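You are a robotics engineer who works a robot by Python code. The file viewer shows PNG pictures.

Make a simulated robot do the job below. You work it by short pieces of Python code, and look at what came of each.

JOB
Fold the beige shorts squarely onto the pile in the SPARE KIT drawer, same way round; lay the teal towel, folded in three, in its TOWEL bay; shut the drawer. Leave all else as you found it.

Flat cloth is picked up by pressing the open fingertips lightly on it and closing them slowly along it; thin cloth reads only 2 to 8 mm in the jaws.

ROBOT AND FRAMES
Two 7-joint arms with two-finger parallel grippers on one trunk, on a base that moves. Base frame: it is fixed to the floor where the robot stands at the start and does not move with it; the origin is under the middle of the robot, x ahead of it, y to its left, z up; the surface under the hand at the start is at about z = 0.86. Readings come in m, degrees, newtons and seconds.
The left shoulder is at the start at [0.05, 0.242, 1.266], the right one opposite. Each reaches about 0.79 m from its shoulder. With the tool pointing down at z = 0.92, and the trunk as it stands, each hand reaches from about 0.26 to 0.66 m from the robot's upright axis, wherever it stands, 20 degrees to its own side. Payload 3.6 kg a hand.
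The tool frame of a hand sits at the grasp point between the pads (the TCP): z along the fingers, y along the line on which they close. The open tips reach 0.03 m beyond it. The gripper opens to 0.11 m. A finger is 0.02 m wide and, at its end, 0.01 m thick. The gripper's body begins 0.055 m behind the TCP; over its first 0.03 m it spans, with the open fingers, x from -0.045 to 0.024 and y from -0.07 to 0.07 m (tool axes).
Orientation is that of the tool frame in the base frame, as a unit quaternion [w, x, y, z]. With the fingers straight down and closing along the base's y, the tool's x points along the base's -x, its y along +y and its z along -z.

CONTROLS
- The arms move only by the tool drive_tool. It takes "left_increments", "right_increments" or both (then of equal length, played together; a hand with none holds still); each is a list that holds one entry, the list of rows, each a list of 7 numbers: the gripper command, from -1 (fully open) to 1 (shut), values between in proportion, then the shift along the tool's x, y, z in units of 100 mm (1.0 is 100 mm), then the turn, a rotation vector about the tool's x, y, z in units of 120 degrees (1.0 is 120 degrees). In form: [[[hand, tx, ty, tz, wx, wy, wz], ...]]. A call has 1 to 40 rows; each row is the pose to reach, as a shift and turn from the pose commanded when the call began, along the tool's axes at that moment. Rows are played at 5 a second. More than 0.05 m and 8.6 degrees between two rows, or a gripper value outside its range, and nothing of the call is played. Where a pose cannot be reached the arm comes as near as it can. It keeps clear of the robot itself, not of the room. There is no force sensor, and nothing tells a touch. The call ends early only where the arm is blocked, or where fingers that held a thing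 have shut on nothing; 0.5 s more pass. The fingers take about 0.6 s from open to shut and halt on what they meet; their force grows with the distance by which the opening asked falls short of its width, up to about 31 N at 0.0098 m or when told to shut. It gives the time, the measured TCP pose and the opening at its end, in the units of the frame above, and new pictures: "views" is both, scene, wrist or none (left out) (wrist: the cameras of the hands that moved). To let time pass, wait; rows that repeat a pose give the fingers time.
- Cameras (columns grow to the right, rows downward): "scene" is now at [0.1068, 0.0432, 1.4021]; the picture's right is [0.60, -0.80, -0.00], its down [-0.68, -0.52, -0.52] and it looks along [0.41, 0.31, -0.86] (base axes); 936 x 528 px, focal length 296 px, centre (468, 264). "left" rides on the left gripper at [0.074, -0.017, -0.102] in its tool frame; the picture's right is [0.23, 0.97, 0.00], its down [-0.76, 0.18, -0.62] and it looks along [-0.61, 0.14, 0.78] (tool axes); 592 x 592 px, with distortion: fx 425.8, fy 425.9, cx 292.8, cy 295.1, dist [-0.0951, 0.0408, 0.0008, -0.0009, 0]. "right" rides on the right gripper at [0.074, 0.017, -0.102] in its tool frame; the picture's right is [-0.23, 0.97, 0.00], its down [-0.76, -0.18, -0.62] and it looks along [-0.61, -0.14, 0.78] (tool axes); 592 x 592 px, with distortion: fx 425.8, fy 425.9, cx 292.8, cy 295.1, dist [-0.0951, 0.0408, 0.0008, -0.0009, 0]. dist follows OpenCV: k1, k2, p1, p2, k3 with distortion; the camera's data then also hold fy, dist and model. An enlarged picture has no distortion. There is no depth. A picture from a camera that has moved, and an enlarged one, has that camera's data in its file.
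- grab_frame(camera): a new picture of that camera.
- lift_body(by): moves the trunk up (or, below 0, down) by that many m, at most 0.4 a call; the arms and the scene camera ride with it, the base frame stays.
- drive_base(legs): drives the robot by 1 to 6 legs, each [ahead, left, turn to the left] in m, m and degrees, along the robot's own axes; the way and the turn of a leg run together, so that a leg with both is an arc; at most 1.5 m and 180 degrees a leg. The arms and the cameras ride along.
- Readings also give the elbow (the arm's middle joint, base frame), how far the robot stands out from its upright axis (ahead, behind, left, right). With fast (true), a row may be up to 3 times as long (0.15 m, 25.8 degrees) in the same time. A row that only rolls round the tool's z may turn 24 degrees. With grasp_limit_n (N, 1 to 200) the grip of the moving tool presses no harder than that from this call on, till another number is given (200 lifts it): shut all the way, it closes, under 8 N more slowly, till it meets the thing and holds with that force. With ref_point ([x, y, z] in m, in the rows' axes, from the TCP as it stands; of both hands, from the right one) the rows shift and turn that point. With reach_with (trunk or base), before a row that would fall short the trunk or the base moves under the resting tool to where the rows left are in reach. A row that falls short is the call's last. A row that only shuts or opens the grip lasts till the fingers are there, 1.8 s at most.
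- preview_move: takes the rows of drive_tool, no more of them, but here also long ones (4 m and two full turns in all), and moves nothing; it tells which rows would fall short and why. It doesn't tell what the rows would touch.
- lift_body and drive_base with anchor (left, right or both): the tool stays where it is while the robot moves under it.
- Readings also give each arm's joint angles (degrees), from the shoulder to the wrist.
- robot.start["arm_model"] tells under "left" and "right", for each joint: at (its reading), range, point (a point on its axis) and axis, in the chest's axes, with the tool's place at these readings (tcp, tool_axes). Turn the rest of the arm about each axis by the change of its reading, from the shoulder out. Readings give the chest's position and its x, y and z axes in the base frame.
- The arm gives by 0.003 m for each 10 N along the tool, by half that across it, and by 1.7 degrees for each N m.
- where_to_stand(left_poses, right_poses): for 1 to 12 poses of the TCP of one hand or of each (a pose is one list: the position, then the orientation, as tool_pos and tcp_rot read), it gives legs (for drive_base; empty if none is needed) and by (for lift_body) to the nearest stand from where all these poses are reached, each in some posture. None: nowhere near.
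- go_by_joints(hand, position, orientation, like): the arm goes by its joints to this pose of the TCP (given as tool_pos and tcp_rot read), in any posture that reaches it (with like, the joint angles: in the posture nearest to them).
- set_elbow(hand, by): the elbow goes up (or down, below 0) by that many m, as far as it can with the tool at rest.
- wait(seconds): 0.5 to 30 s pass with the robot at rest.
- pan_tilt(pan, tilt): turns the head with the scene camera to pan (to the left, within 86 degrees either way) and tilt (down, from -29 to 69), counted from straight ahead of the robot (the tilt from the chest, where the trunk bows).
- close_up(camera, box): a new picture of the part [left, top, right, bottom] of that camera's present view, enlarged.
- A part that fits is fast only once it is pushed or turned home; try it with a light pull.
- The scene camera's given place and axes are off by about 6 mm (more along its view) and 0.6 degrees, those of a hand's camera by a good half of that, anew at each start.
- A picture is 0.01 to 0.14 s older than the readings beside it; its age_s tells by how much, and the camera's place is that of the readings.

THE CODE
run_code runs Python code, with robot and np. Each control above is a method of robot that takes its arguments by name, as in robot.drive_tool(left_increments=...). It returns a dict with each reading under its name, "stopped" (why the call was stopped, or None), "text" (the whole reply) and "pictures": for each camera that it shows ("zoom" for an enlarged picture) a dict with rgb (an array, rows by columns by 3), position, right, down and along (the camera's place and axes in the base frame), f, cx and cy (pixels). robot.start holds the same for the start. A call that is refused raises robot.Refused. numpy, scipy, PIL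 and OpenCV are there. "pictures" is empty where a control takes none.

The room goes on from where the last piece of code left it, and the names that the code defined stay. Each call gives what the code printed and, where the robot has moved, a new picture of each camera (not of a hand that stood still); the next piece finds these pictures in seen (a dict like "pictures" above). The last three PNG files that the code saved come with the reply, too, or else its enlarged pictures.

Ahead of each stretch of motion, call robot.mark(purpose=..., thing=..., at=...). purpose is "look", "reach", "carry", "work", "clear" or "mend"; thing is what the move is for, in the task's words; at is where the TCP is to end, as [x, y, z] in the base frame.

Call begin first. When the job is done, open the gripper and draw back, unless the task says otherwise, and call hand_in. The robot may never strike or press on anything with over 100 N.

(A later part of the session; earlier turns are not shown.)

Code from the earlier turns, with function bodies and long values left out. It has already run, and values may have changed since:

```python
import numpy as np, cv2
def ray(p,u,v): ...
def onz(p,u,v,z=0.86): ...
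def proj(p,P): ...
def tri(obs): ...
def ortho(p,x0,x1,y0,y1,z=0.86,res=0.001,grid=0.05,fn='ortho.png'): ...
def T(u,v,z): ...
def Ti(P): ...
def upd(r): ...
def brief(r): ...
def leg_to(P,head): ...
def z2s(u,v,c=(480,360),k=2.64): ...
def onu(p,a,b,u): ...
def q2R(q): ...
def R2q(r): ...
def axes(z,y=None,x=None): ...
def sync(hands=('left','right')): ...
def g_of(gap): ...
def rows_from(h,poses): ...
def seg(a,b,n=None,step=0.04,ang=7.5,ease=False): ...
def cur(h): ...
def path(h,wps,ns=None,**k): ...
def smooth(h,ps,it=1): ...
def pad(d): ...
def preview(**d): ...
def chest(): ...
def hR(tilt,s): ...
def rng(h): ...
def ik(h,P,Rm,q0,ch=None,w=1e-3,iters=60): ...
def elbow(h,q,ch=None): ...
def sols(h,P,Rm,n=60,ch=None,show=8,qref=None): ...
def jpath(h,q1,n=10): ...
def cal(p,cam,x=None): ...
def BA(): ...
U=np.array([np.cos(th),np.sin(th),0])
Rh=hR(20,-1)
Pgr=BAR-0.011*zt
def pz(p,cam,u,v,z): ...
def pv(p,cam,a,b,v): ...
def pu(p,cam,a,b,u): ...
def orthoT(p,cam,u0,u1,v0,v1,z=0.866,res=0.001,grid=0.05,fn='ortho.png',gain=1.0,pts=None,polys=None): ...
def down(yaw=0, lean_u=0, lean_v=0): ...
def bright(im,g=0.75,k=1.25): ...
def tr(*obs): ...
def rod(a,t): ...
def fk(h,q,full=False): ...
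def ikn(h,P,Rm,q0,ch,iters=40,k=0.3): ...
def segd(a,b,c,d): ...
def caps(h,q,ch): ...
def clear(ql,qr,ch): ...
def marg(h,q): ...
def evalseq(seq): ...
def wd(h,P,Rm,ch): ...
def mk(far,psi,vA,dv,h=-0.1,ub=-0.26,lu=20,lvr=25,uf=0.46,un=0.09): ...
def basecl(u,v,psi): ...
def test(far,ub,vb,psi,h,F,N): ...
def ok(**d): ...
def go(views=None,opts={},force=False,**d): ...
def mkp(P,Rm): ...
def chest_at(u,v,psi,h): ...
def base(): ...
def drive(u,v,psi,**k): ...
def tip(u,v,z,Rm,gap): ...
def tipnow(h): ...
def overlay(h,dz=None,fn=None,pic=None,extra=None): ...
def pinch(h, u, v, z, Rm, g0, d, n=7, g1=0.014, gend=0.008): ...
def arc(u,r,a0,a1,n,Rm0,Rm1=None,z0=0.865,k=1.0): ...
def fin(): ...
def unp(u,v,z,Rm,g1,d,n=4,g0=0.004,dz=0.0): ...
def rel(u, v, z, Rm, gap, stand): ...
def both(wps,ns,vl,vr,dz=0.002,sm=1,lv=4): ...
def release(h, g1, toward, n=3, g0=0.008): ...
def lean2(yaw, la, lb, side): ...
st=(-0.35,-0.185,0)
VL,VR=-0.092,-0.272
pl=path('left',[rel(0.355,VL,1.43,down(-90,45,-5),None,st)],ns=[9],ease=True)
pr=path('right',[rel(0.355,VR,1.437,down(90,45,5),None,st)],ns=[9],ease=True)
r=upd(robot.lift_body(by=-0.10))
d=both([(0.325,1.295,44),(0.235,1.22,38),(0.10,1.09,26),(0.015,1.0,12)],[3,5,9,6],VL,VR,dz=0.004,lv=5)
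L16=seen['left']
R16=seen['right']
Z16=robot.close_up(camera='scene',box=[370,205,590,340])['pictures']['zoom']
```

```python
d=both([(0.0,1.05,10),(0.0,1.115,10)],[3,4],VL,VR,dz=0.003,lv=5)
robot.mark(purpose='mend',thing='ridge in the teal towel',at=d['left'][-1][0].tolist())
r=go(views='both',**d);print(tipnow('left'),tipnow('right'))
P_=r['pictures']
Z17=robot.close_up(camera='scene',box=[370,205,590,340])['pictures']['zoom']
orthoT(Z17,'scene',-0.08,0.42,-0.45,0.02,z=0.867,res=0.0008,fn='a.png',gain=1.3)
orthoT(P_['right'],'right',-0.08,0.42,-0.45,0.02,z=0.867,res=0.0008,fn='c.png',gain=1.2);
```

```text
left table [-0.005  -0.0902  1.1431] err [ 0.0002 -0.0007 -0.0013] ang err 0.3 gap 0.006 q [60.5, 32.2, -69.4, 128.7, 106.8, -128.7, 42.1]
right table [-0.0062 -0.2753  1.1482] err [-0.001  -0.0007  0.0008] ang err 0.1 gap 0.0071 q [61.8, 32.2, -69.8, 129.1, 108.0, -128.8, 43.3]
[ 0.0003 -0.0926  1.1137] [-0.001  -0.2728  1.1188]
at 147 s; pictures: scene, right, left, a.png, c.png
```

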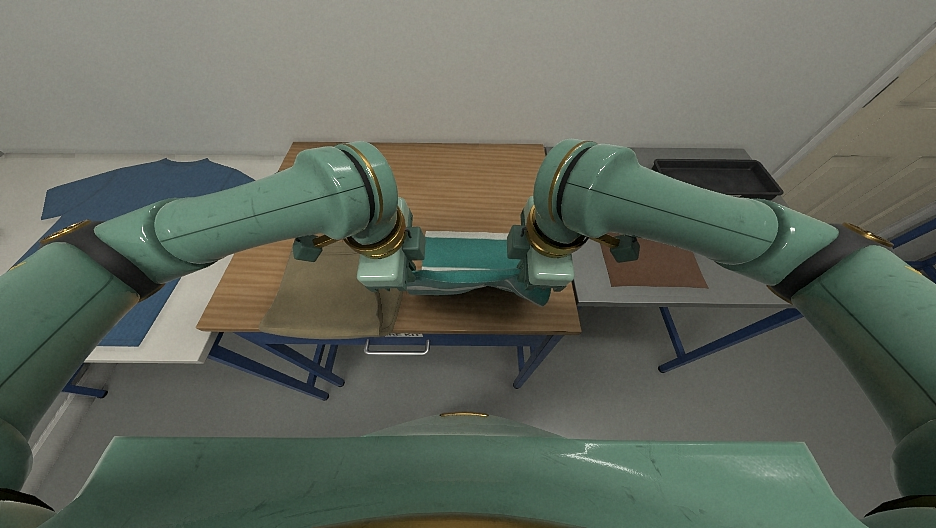

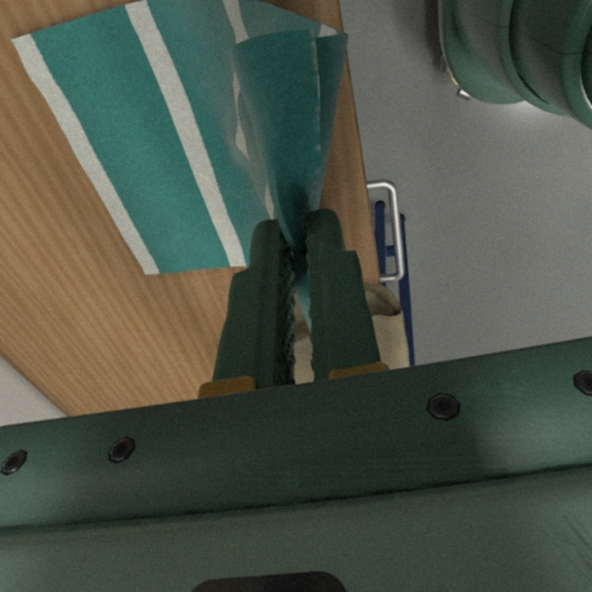

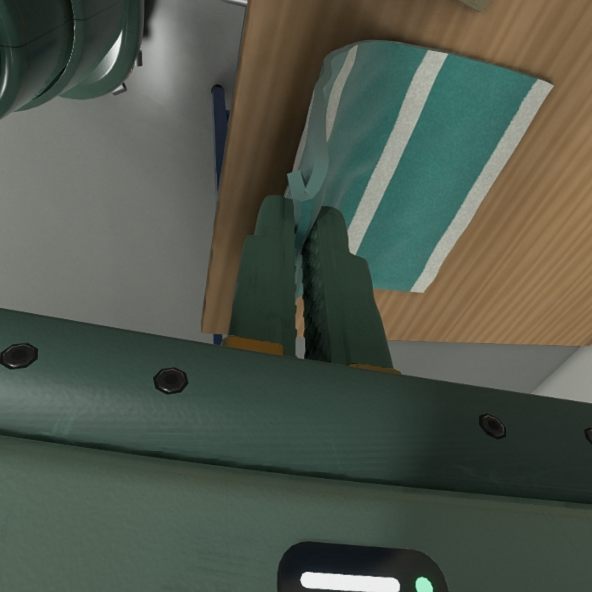

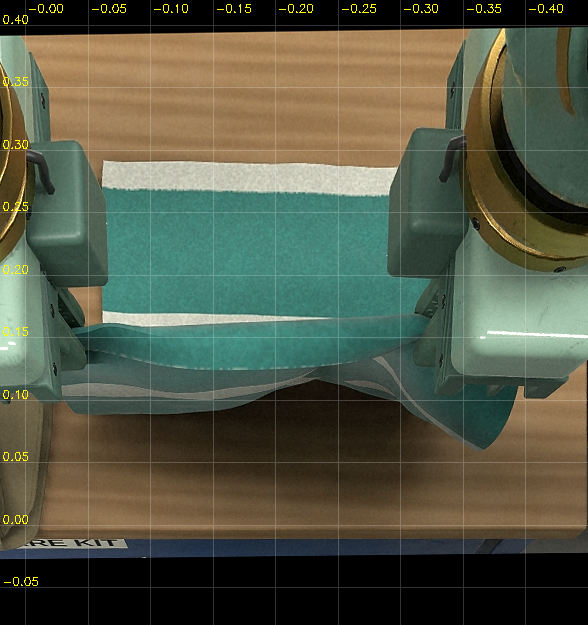

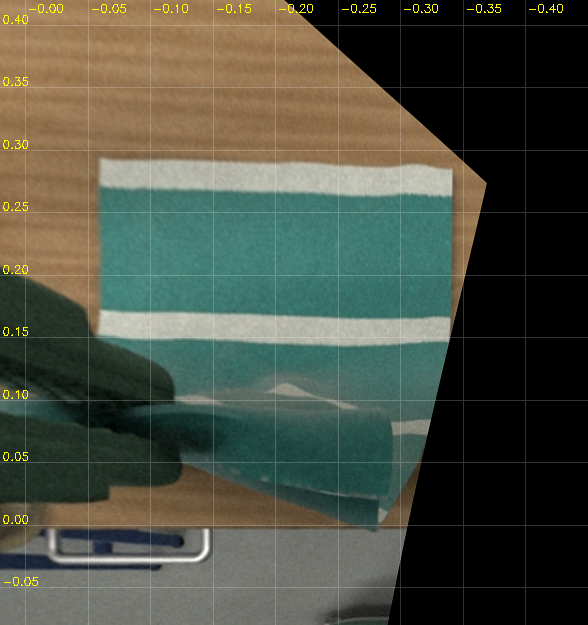

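```python
robot.mark(purpose='mend',thing='teal towel, lying too near the edge',at=T(0.025,VL,1.144).tolist())
d=both([(0.13,1.215,24),(0.27,1.305,38),(0.378,1.335,46),(0.38,1.333,46),(0.365,1.30,45),(0.26,1.245,38),(0.155,1.205,28),(0.086,1.165,20),(0.033,1.114,13)],[5,5,5,2,2,5,4,3,4],VL,VR,dz=0.003,lv=5)
r=go(views='both',**d);print(tipnow('left'),tipnow('right'))
P_=r['pictures']
Z17=robot.close_up(camera='scene',box=[370,205,590,340])['pictures']['zoom']
orthoT(Z17,'scene',-0.08,0.42,-0.45,0.02,z=0.867,res=0.0008,fn='a.png',gain=1.3)
orthoT(P_['right'],'right',-0.08,0.42,-0.45,0.02,z=0.867,res=0.0008,fn='c.png',gain=1.2);
```

```text
left table [ 0.0263 -0.0895  1.1416] err [ 0.     -0.     -0.0015] ang err 0.3 gap 0.006 q [57.0, 30.5, -65.0, 124.2, 102.1, -130.3, 36.4]
right table [ 0.0255 -0.2754  1.1465] err [-0.0008 -0.0009  0.0004] ang err 0.1 gap 0.0072 q [57.4, 30.3, -64.6, 124.5, 103.8, -131.4, 37.7]
[ 0.0331 -0.0919  1.1125] [ 0.0322 -0.2729  1.1174]
at 155 s; pictures: scene, right, left, a.png, c.png
```

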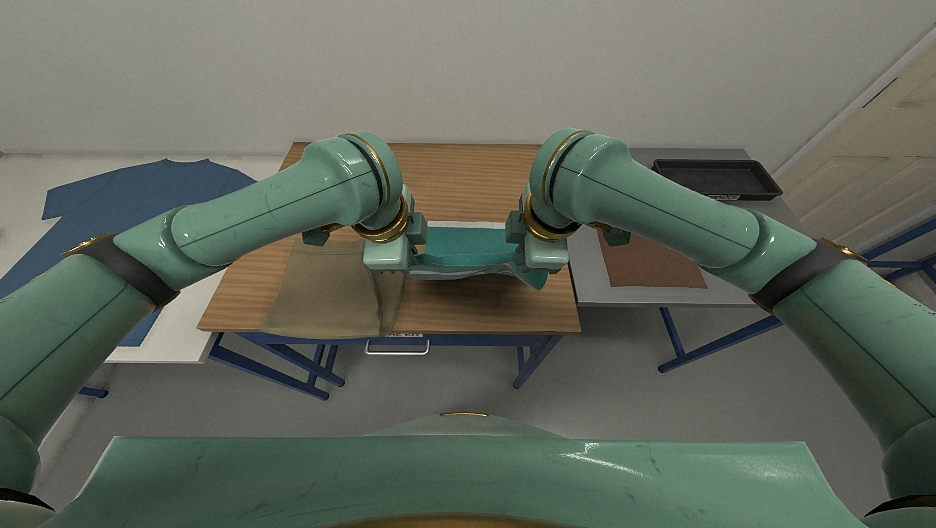

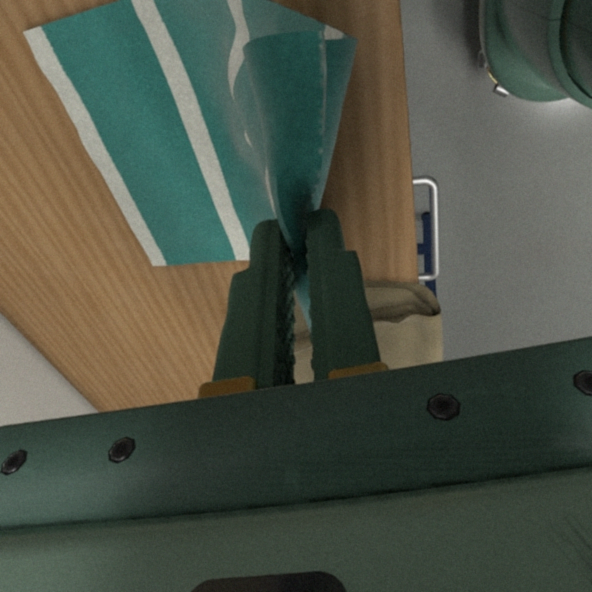

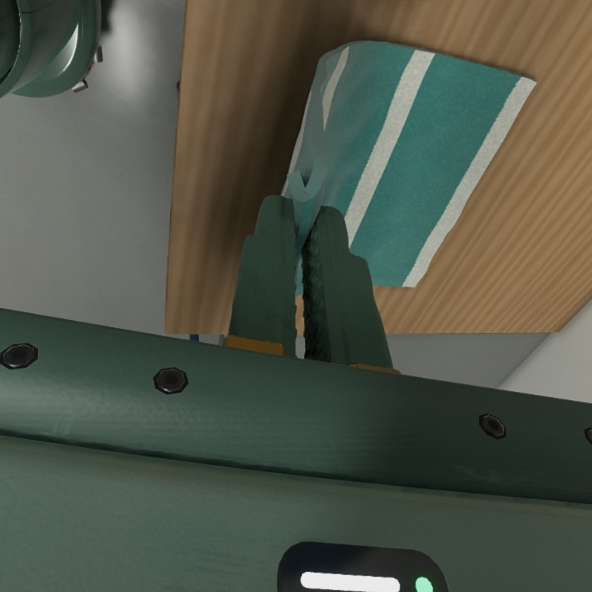

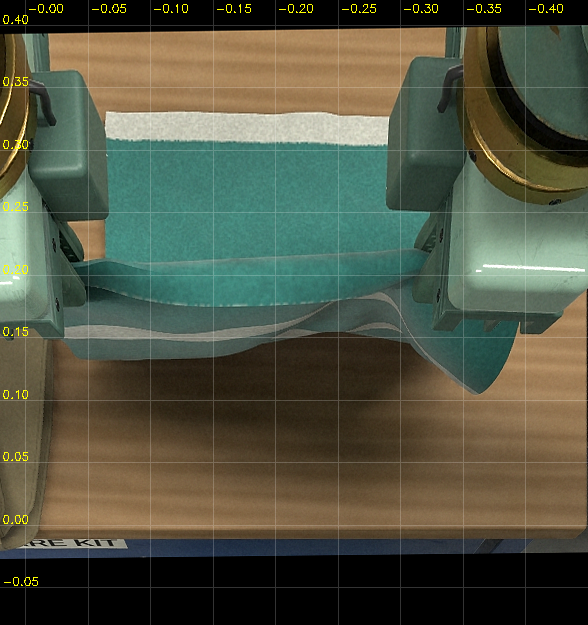

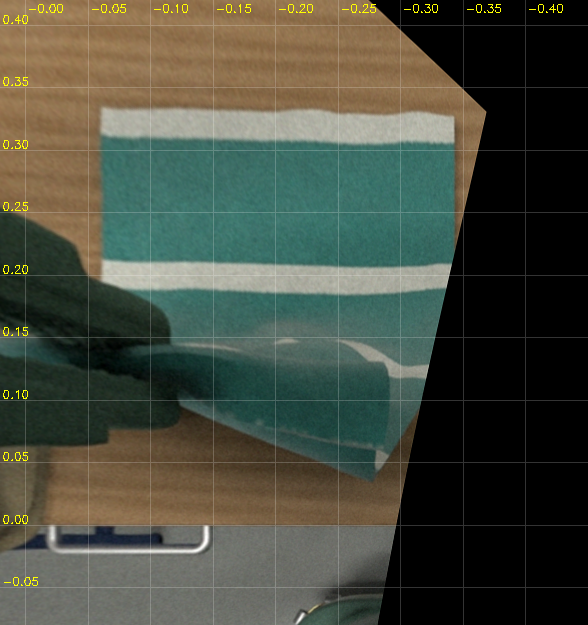

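```python
VR=-0.275
robot.mark(purpose='work',thing='teal towel',at=T(0.105,VL,0.905).tolist())
d=both([(0.018,1.105,12),(-0.012,1.06,8),(-0.022,1.01,4),(-0.012,0.975,0),(0.04,0.95,-8),(0.08,0.915,-15),(0.097,0.88,-18)],[1,3,3,2,4,3,3],VL,VR,dz=0.003,lv=5)
r=go(views='both',**d);print(tipnow('left'),tipnow('right'))
P_=r['pictures']
Z17=robot.close_up(camera='scene',box=[370,205,590,340])['pictures']['zoom']
orthoT(Z17,'scene',-0.08,0.42,-0.45,0.02,z=0.87,res=0.0008,fn='a.png',gain=1.3);
```

```text
left table [ 0.1074 -0.0898  0.9075] err [ 0.0012 -0.0002 -0.0009] ang err 0.2 gap 0.006 q [49.3, 3.8, -58.5, 41.7, 89.8, -105.5, -26.5]
right table [ 0.1053 -0.2781  0.9118] err [-0.0009 -0.0006  0.0004] ang err 0.3 gap 0.0056 q [48.5, 5.1, -57.6, 44.8, 90.3, -107.3, -24.5]
[ 0.0982 -0.0923  0.8791] [ 0.096  -0.2755  0.8834]
at 160 s; pictures: scene, right, left, a.png
```

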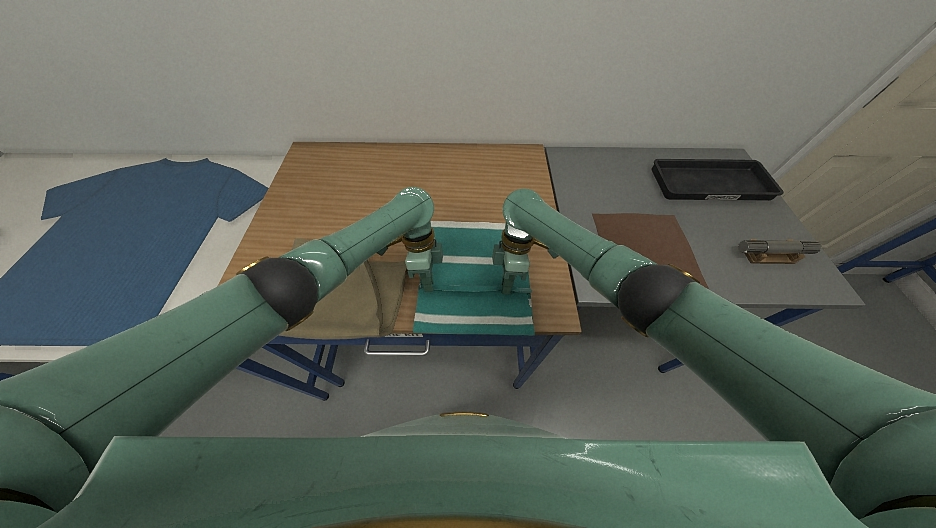

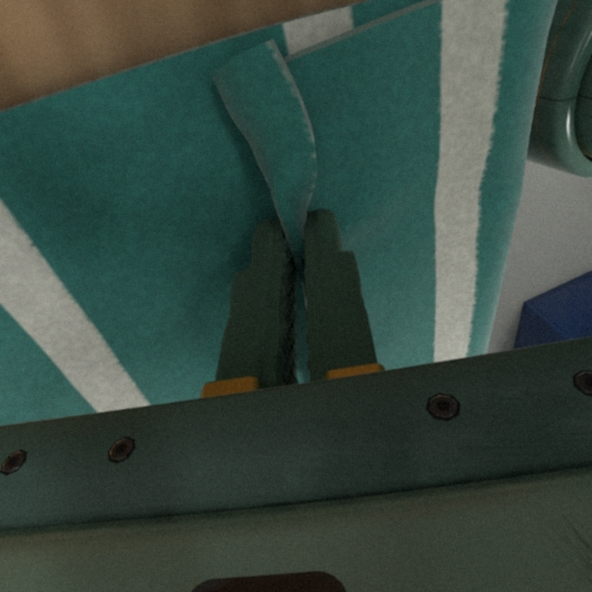

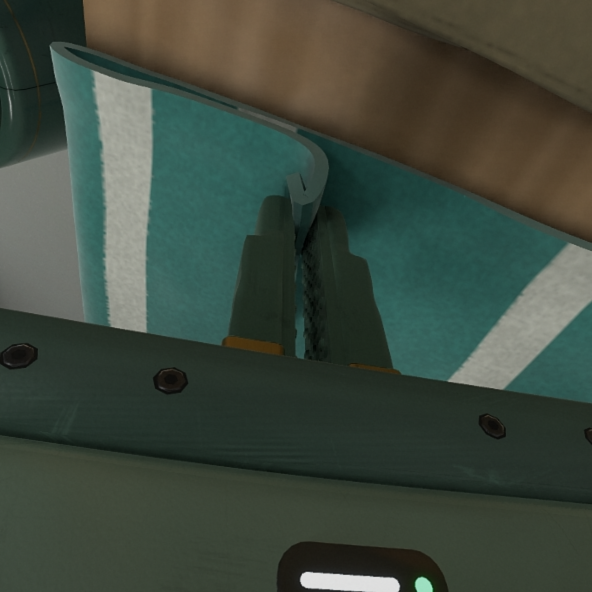

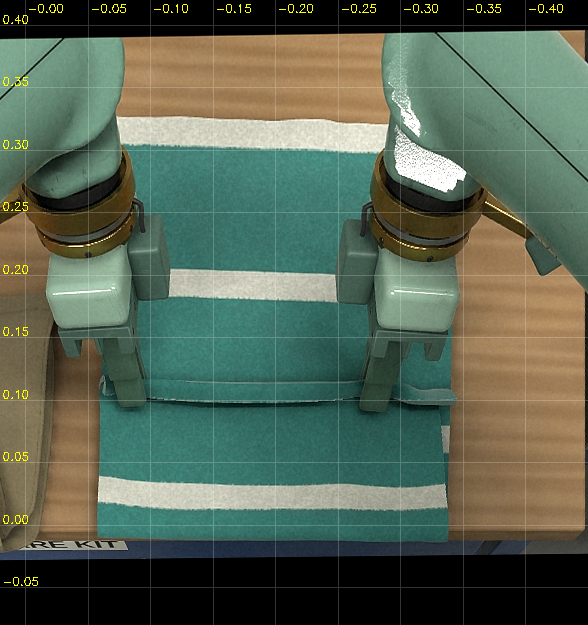

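```python
d={}
for h,v,s,dz in(('left',VL,1,0),('right',VR,-1,0.003)):
    Rm=down(-90*s,0,-5*s)
    d[h]=path(h,[tip(0.12,v,0.879+dz,Rm,0.05),tip(0.165,v,0.8765+dz,Rm,0.05),tip(0.18,v,0.92,down(-90*s,8,-5*s),0.05),tip(0.20,v,0.96,down(-90*s,12,-6*s),0.05)],ns=[4,4,2,2])
robot.mark(purpose='clear',thing='teal towel',at=d['left'][-1][0].tolist())
r=go(views='both',**d)
Z17=robot.close_up(camera='scene',box=[370,205,590,340])['pictures']['zoom']
orthoT(Z17,'scene',-0.08,0.42,-0.45,0.02,z=0.87,res=0.0008,fn='a.png',gain=1.3);
```

```text
left table [ 0.1948 -0.0883  0.9879] err [ 0.001   0.0006 -0.0013] ang err 0.1 gap 0.05 q [50.8, 13.7, -58.7, 67.0, 70.2, -91.6, -20.2]
right table [ 0.1926 -0.2785  0.9894] err [-0.0012 -0.0004  0.0002] ang err 0.3 gap 0.0496 q [50.3, 13.9, -57.9, 68.1, 70.0, -92.9, -19.5]
at 162 s; pictures: scene, right, left, a.png
```

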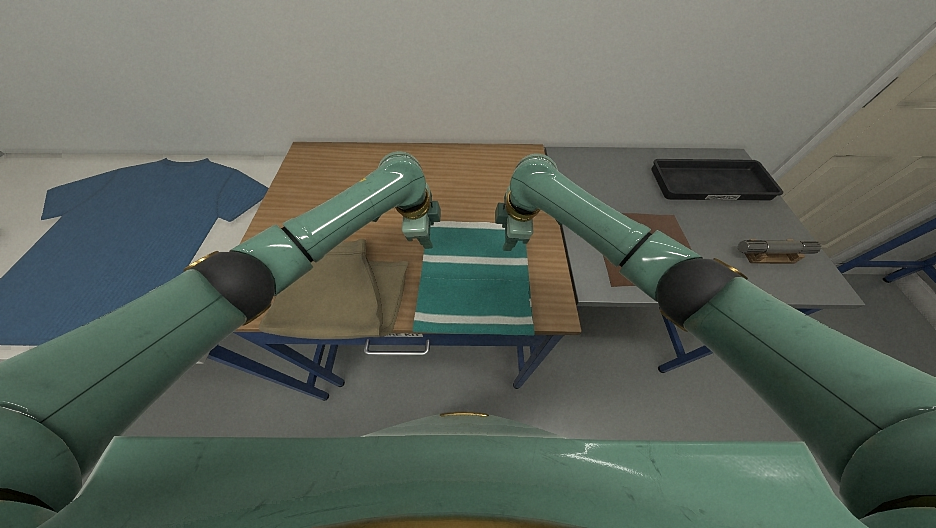

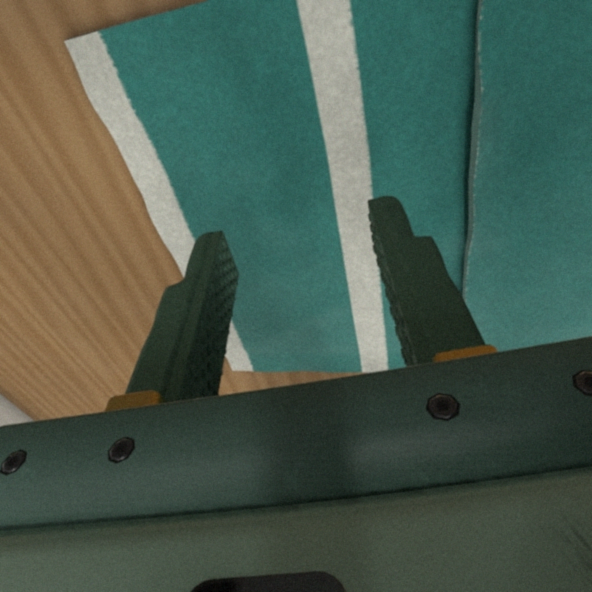

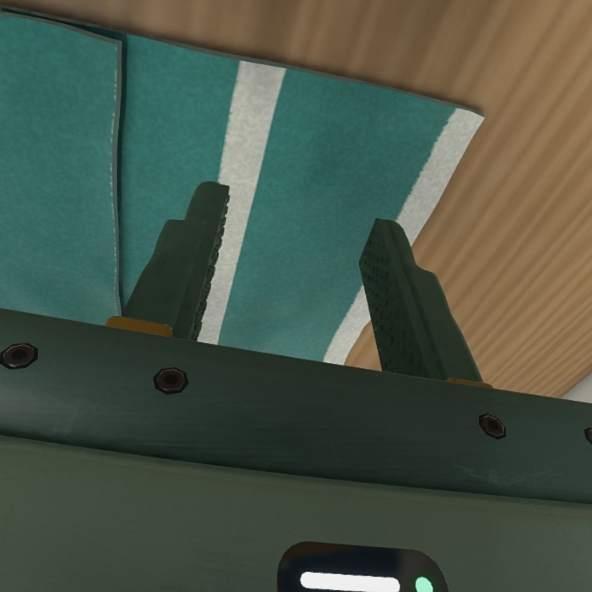

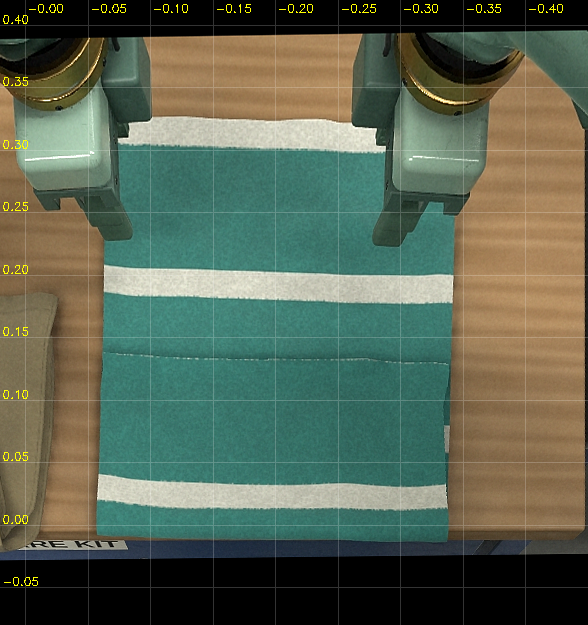

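```python
L18=seen['left'];R18=seen['right']
print(pz(L18,'left',484,117,0.866),pz(R18,'right',65,41,0.866),pz(L18,'left',122,42,0.872))
robot.mark(purpose='reach',thing='teal towel',at=T(0.31,-0.095,0.893).tolist())
r=upd(robot.lift_body(by=-0.27,anchor='both'));brief(r);sync()
RFL=down(-90,-2,-10);RFR=down(90,-2,10)
cL=(0.309,-0.095);cR=(0.304,-0.315)
pl=smooth('left',path('left',[tip(*cL,0.90,RFL,0.05),tip(*cL,0.863,RFL,0.05)],ns=[5,3]))
pr=smooth('right',path('right',[tip(*cR,0.90,RFR,0.05),tip(*cR,0.8655,RFR,0.05)],ns=[5,3]))
go(left=pl,right=pr);print(tipnow('left'),tipnow('right'))
```

```text
[ 0.3288 -0.0678  0.866 ] [ 0.3238 -0.342   0.866 ] [ 0.1375 -0.0647  0.872 ]
stopped None | time_s 166.8 | left_tool_pos [0.4297, 0.1532, 0.989] | left_tcp_rot [0.106, 0.635, 0.764, 0.047] | left_finger_gap 0.05 | right_tool_pos [0.4635, -0.0344, 0.99] | right_tcp_rot [-0.114, 0.765, -0.634, 0.026] | right_finger_gap 0.0496 | robot x, y, heading [-0.0817, -0.0435, 10.5] | chest position [-0.0076, -0.0253, 1.1188] | trunk travel left (down, up) [-0.23, 0.533] | 
left table [ 0.195  -0.0888  0.989 ] q [87.3, 24.7, -59.2, 100.8, 120.3, -134.5, 26.4] elbow [0.0378 0.1664 1.0531]
right table [ 0.1937 -0.2794  0.99  ] q [87.4, 25.3, -59.2, 101.4, 120.8, -134.5, 26.8] elbow [ 0.0383 -0.5359  1.0539]
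left table [ 0.309  -0.0898  0.8942] err [-0.001  -0.      0.0017] ang err 0.4 gap 0.0498 q [84.7, 4.5, -48.4, 45.1, 100.8, -123.4, -16.1]
right table [ 0.3036 -0.3198  0.897 ] err [-0.0014  0.0004  0.002 ] ang err 0.2 gap 0.0493 q [82.6, 11.3, -47.2, 52.5, 105.2, -128.0, -14.0]
[ 0.3081 -0.095   0.8647] [ 0.3026 -0.3147  0.8675]
at 169 s; pictures: scene, right, left
```

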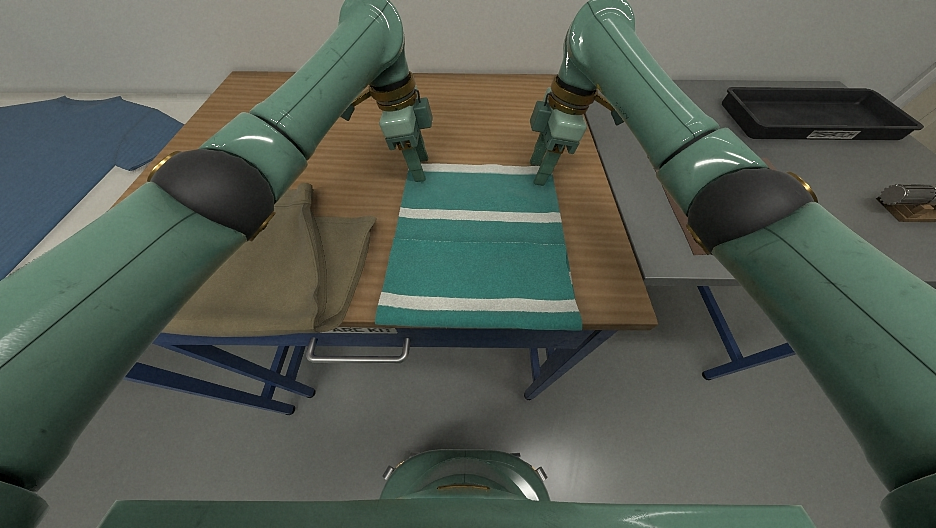

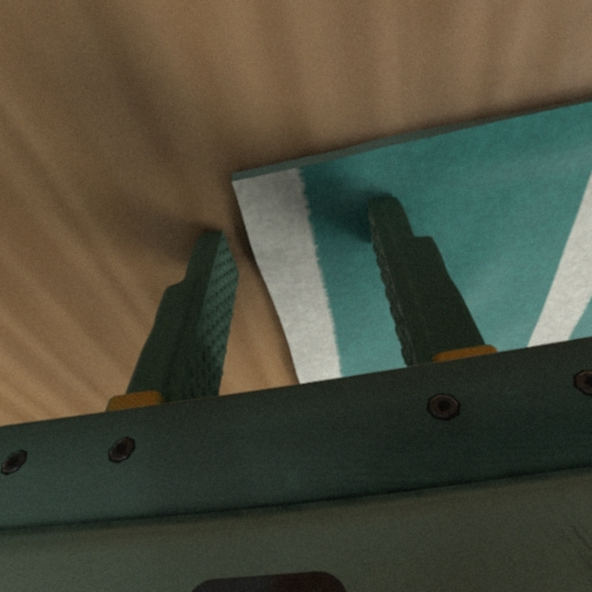

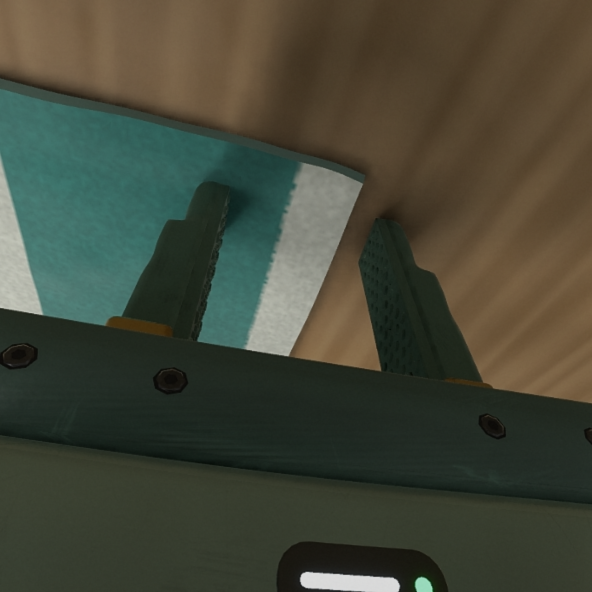

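```python
go(left=pinch('left',*cL,0.862,RFL,0.05,(-1,0),n=6,gend=0.006),right=pinch('right',*cR,0.8645,RFR,0.05,(-1,0),n=6,gend=0.006));print(tipnow('left'),tipnow('right'))
def fold2(lend=14,lv1=5):
    d={}
    for h,s,c,v1,u1,dz in(('left',1,cL,-0.089,0.033,0),('right',-1,cR,-0.309,0.029,0.003)):
        u0=c[0]-0.022;uc=(u0+u1)/2-0.008;ps=[];n=16
        for i in range(1,n+1):
            t=i/n;a=np.pi*t
            u=(u0+u1)/2+(u0-u1)/2*np.cos(a);z=0.866+dz+0.018*t+0.092*np.sin(a)
            ps.append(tip(u,c[1]+(v1-c[1])*t,z,down(-90*s,-2+(lend+2)*t,-s*(10+(lv1-10)*t)),None))
        d[h]=ps
    return d
d=fold2();print(ok(**d))
```

```text
left table [ 0.2878 -0.0898  0.8947] err [-0.0002 -0.      0.0032] ang err 0.4 gap 0.0086 q [81.4, 8.7, -49.4, 57.0, 105.3, -127.3, -7.8]
right table [ 0.2826 -0.3197  0.8975] err [-0.0005  0.0005  0.0035] ang err 0.3 gap 0.0077 q [79.9, 15.4, -48.5, 62.7, 109.8, -130.5, -6.9]
[ 0.287  -0.095   0.8652] [ 0.2816 -0.3145  0.868 ]
True
at 170 s; pictures: scene, right, left
```

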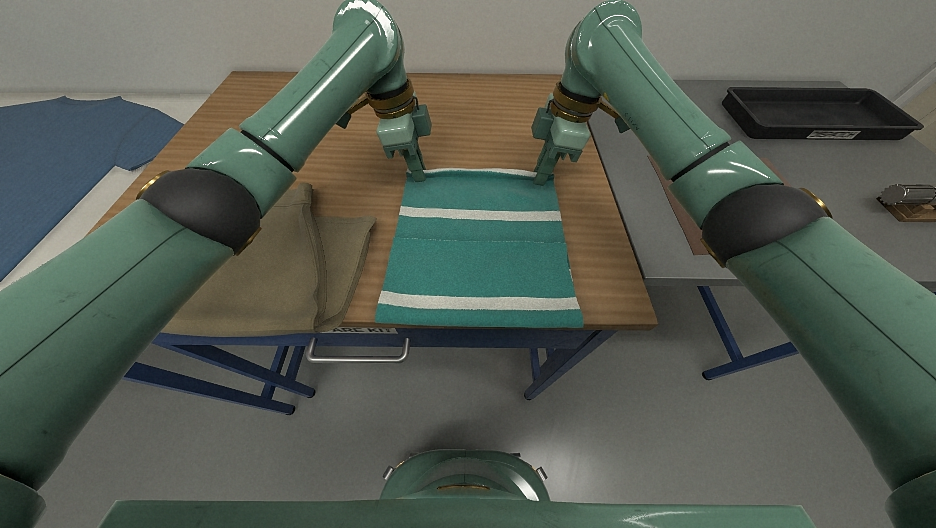

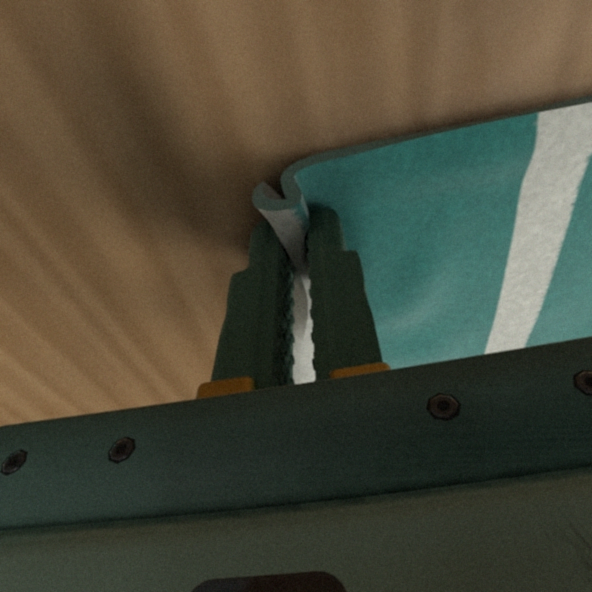

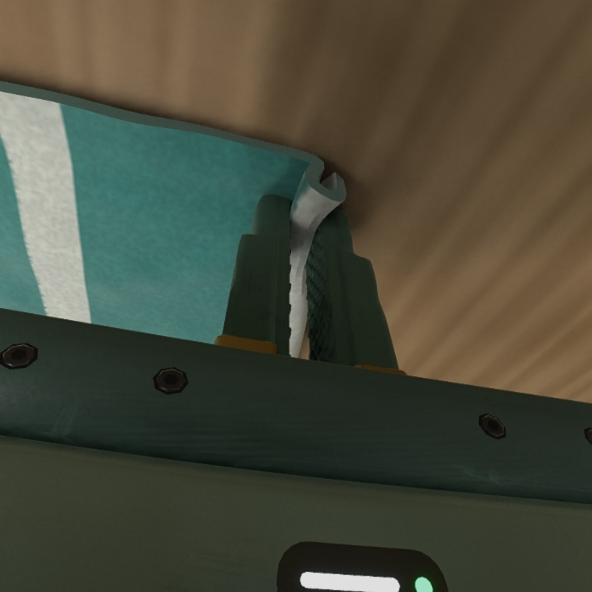

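```python
def after():
    e={}
    for h,v,s,dz,u1 in(('left',-0.089,1,0,0.033),('right',-0.309,-1,0.003,0.029)):
        Rm=down(-90*s,0,-5*s)
        a=d[h][-1];b=tip(u1-0.022,v,0.886+dz,Rm,0.046);c_=tip(u1-0.06,v,0.884+dz,down(-90*s,-4,-5*s),0.046);f=tip(u1-0.055,v,0.93,down(-90*s,-4,-5*s),0.046)
        e[h]=seg(a,b,4)+seg(b,c_,4)+seg(c_,f,2)
    return e
e=after();good=ok(**{h:d[h]+e[h] for h in d});print(good)
if good:
    robot.mark(purpose='work',thing='teal towel',at=d['left'][-1][0].tolist())
    r=go(views='both',**d);print(tipnow('left'),tipnow('right'))
    orthoT(r['pictures']['scene'],'scene',-0.08,0.3,-0.45,0.02,z=0.878,res=0.0008,fn='a.png',gain=1.3);
```

```text
True
left table [ 0.0255 -0.0875  0.9122] err [-0.0003 -0.001  -0.0008] ang err 0.2 gap 0.0058 q [81.2, 33.1, -73.5, 139.6, 114.2, -131.3, 56.5]
right table [ 0.0202 -0.3113  0.916 ] err [-0.0015  0.0003 -0.    ] ang err 0.3 gap 0.0078 q [80.2, 40.2, -71.1, 143.7, 115.1, -130.0, 53.2]
[ 0.0327 -0.09    0.8832] [ 0.0275 -0.3089  0.887 ]
at 174 s; pictures: scene, right, left, a.png
```

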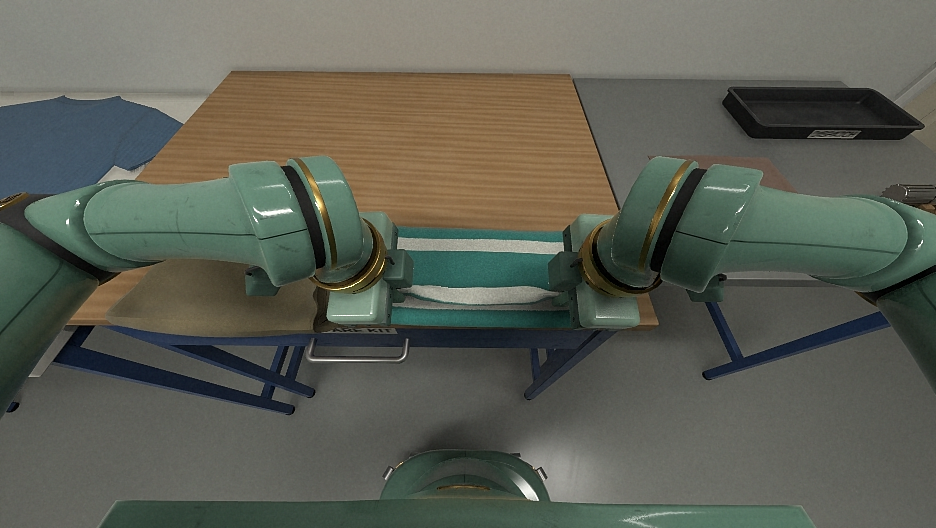

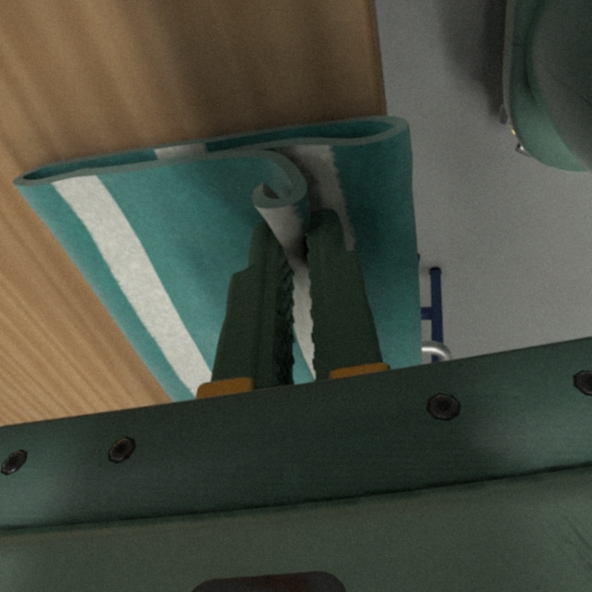

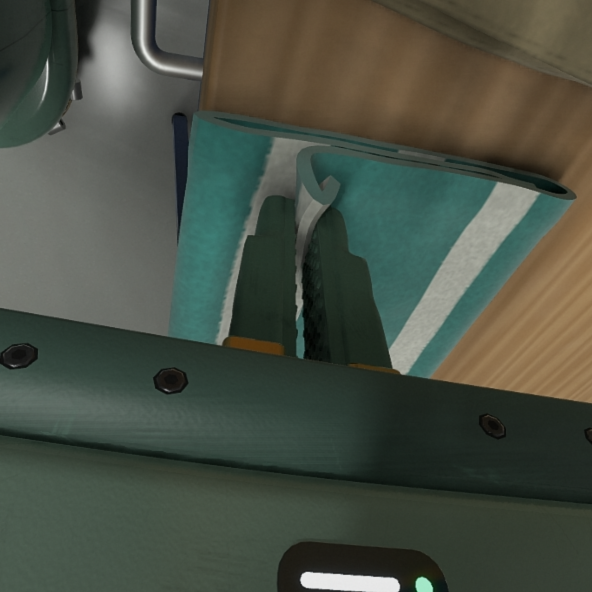

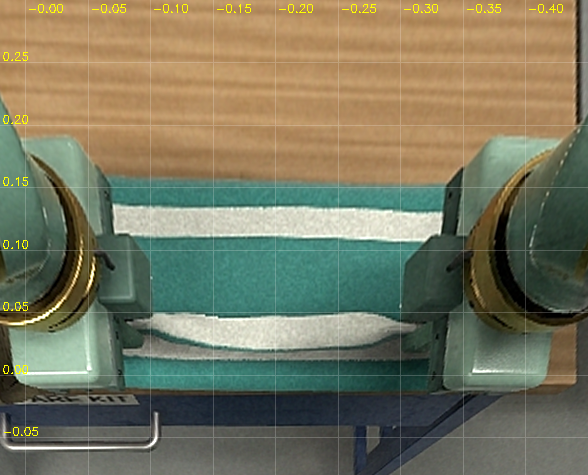

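```python
robot.mark(purpose='clear',thing='teal towel',at=e['left'][-1][0].tolist())
r=go(views='both',**e);print(tipnow('left'),tipnow('right'))
orthoT(r['pictures']['scene'],'scene',-0.08,0.3,-0.45,0.02,z=0.878,res=0.0008,fn='a.png',gain=1.3);
```

```text
left table [-0.0205 -0.0871  0.9587] err [-0.0005 -0.0007 -0.0011] ang err 0.4 gap 0.0456 q [91.7, 33.3, -71.1, 136.9, 139.1, -123.8, 56.6]
right table [-0.0251 -0.3114  0.9605] err [-0.0012  0.0002  0.0007] ang err 0.2 gap 0.0457 q [90.7, 40.0, -68.8, 140.6, 141.5, -124.7, 54.1]
[-0.0225 -0.0898  0.9289] [-0.0272 -0.3089  0.9307]
at 176 s; pictures: scene, right, left, a.png
```

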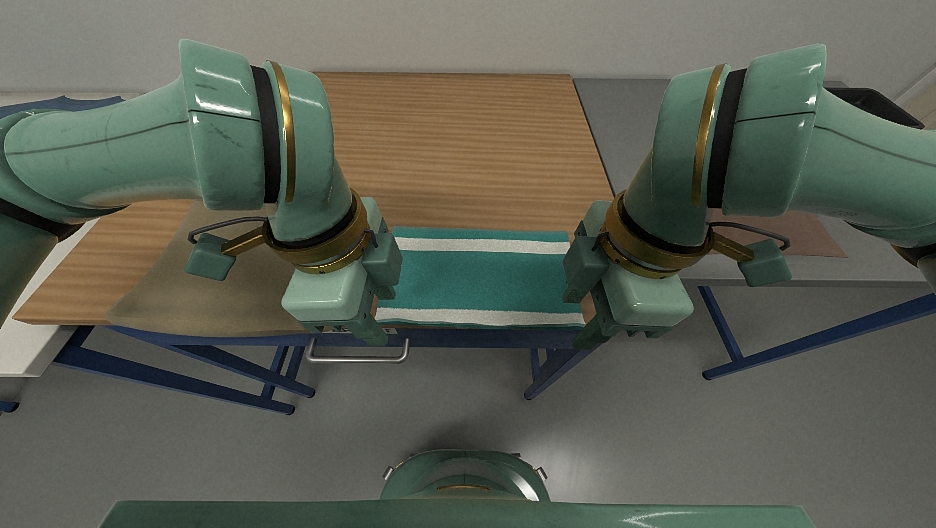

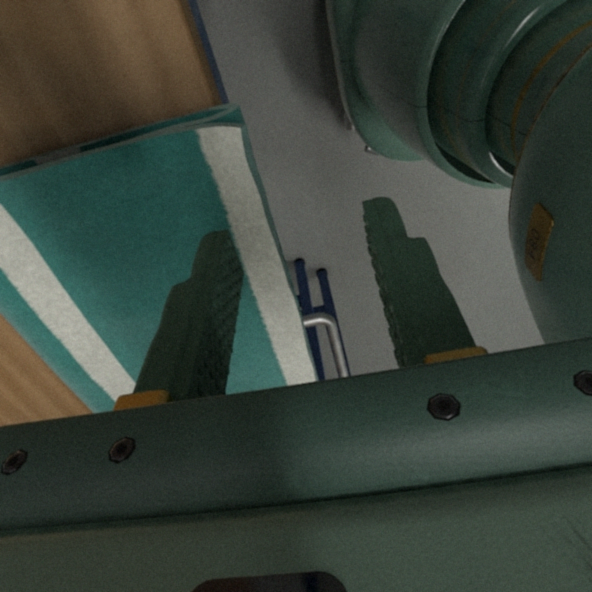

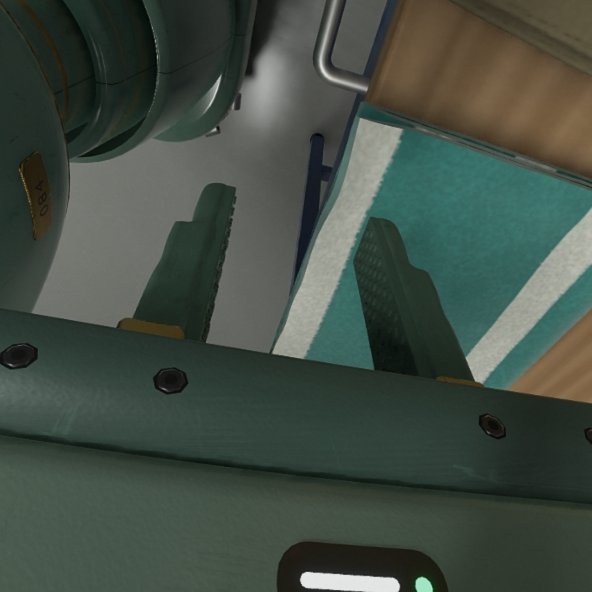

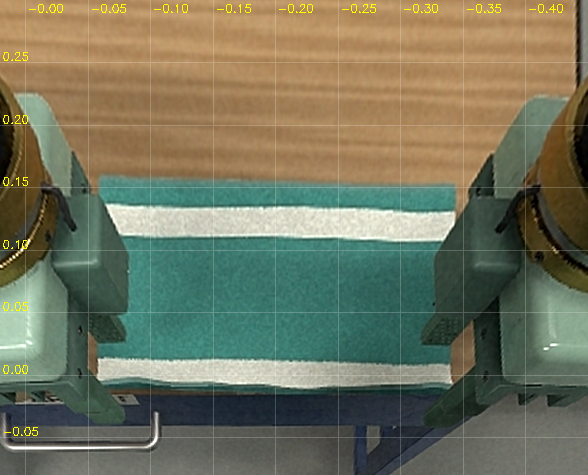

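```python
robot.mark(purpose='reach',thing='SPARE KIT drawer handle',at=Pgr.tolist())
r=drive(-0.785,0.13,0)
S20=r['pictures']['scene']
Z20=robot.close_up(camera='scene',box=[350,60,720,270])['pictures']['zoom']
```

```text
stopped None | time_s 180.2 | left_tool_pos [-0.2728, 0.3456, 0.959] | left_tcp_rot [0.012, 0.633, 0.772, -0.055] | left_finger_gap 0.0456 | right_tool_pos [-0.2346, 0.1247, 0.9606] | right_tcp_rot [0.001, 0.769, -0.637, -0.054] | right_finger_gap 0.0457 | robot x, y, heading [-0.5713, 0.1873, 11.1] | chest position [-0.4967, 0.2043, 1.1167] | trunk travel left (down, up) [-0.23, 0.533] | 
left table [-0.46    0.2298  0.959 ] q [91.8, 33.2, -71.2, 137.0, 139.1, -123.7, 56.6] elbow [-0.4164  0.5233  1.0699]
right table [-0.4631  0.0056  0.9606] q [90.6, 40.0, -68.8, 140.6, 141.4, -124.7, 54.1] elbow [-0.4312 -0.2882  1.07  ]
base [-0.7825  0.1292  0.4791]
at 180 s; pictures: scene, right, left, 190_zoom.png
```

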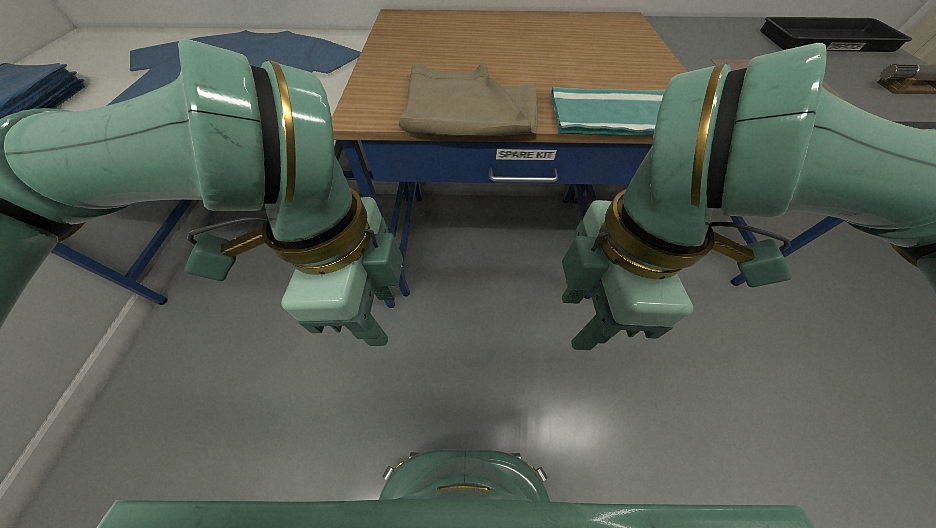

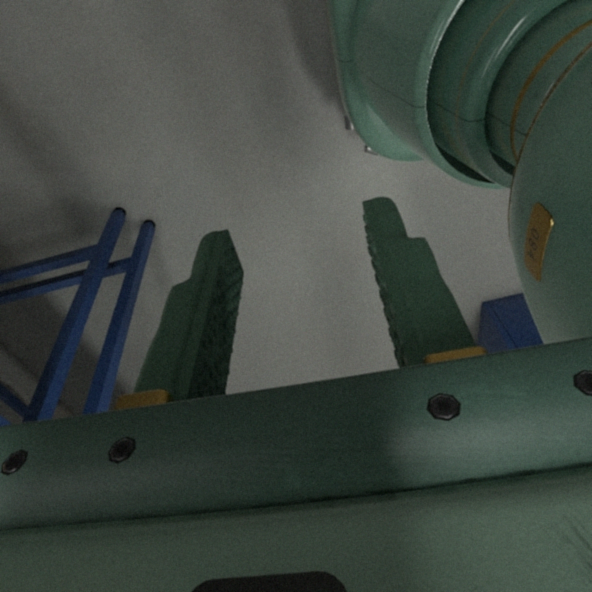

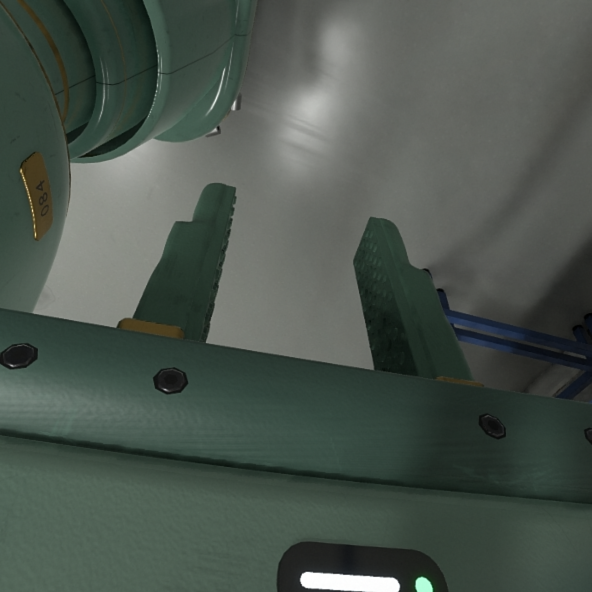

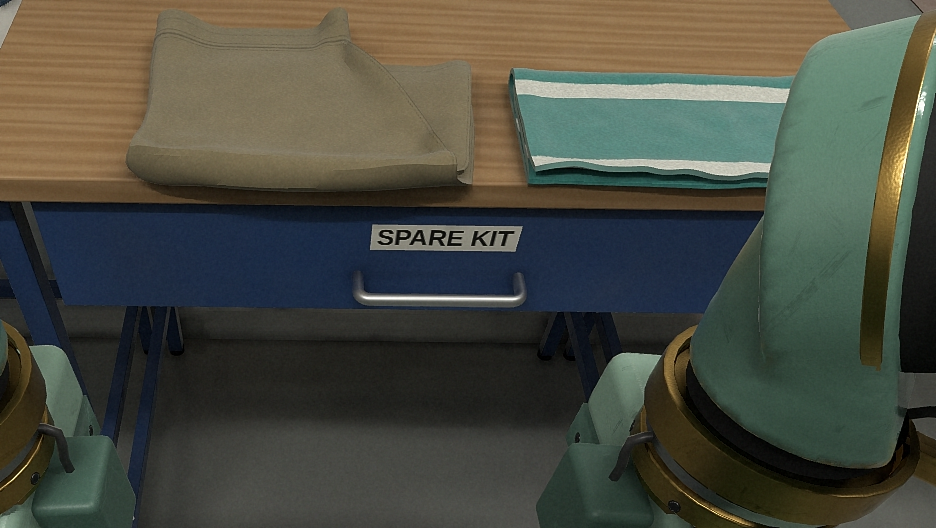

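```python
print('bar',pz(Z20,'scene',440,301,0.756))
print('shorts front underside',pu(Z20,'scene',310,191,-0.025),pu(Z20,'scene',310,170,-0.03))
zt=Rh.apply([0,0,1])
Pg2=Pgr+0.001*U
pr=smooth('right',path('right',[(T(-0.27,0.0,0.87),down(90,35,2),g_of(0.045)),(Pg2-0.06*zt,Rh,g_of(0.045)),(Pg2,Rh,g_of(0.04))],ns=[7,7,3]))
pl=path('left',[tip(-0.22,0.26,0.99,down(-90,45,-4),0.06)],ns=[17],ease=True)
print(ok(right=pr,left=pl))
for dd in(0.36,0.39,0.42):
    print(dd,ok(right=pr+seg(pr[-1],(Pg2-dd*U,Rh,1),14),left=pl))
```

```text
bar [-0.0256  0.0005  0.756 ]
shorts front underside [-0.025   0.1297  0.8724] [-0.03    0.13    0.8948]
True
0.36 True
0.39 True
0.42 True
at 180 s; pictures: scene
```

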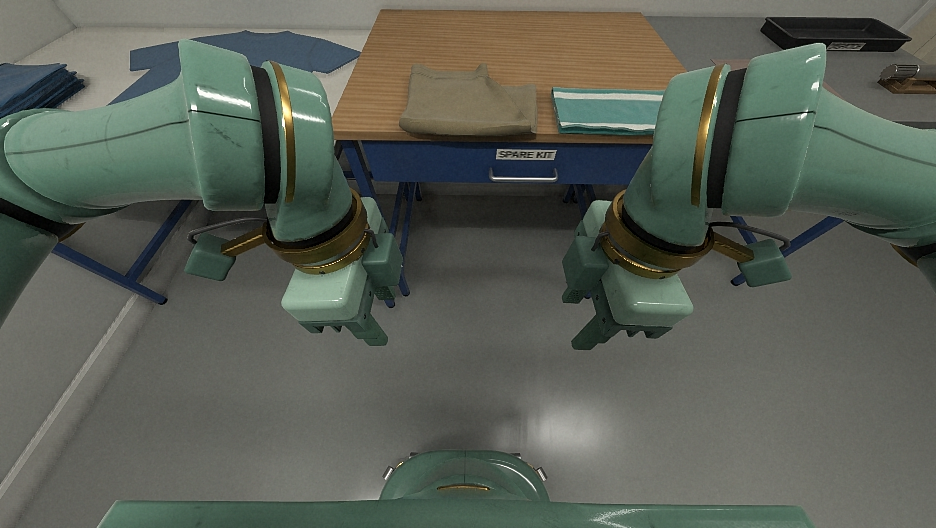

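```python
robot.mark(purpose='reach',thing='SPARE KIT drawer handle',at=Pg2.tolist())
r=go(right=pr,left=pl)
r=go(right=[(Pg2,Rh,1.0)])
```

```text
right table [-0.0345  0.0007  0.7603] err [0.0013 0.0007 0.0005] ang err 0.3 gap 0.0397 q [64.5, 13.7, -74.6, 53.3, -12.1, -43.8, 15.1]
left table [-0.2406  0.2604  1.0104] err [ 0.0006 -0.0011 -0.0008] ang err 0.3 gap 0.0606 q [77.8, 32.0, -55.4, 124.5, 84.6, -129.7, 23.6]
right table [-0.0353  0.0005  0.7596] err [ 0.0006  0.0005 -0.0002] ang err 0.3 gap 0.0118 q [64.4, 13.7, -74.6, 53.3, -12.2, -43.9, 15.2]
at 185 s; pictures: scene, right, left
```

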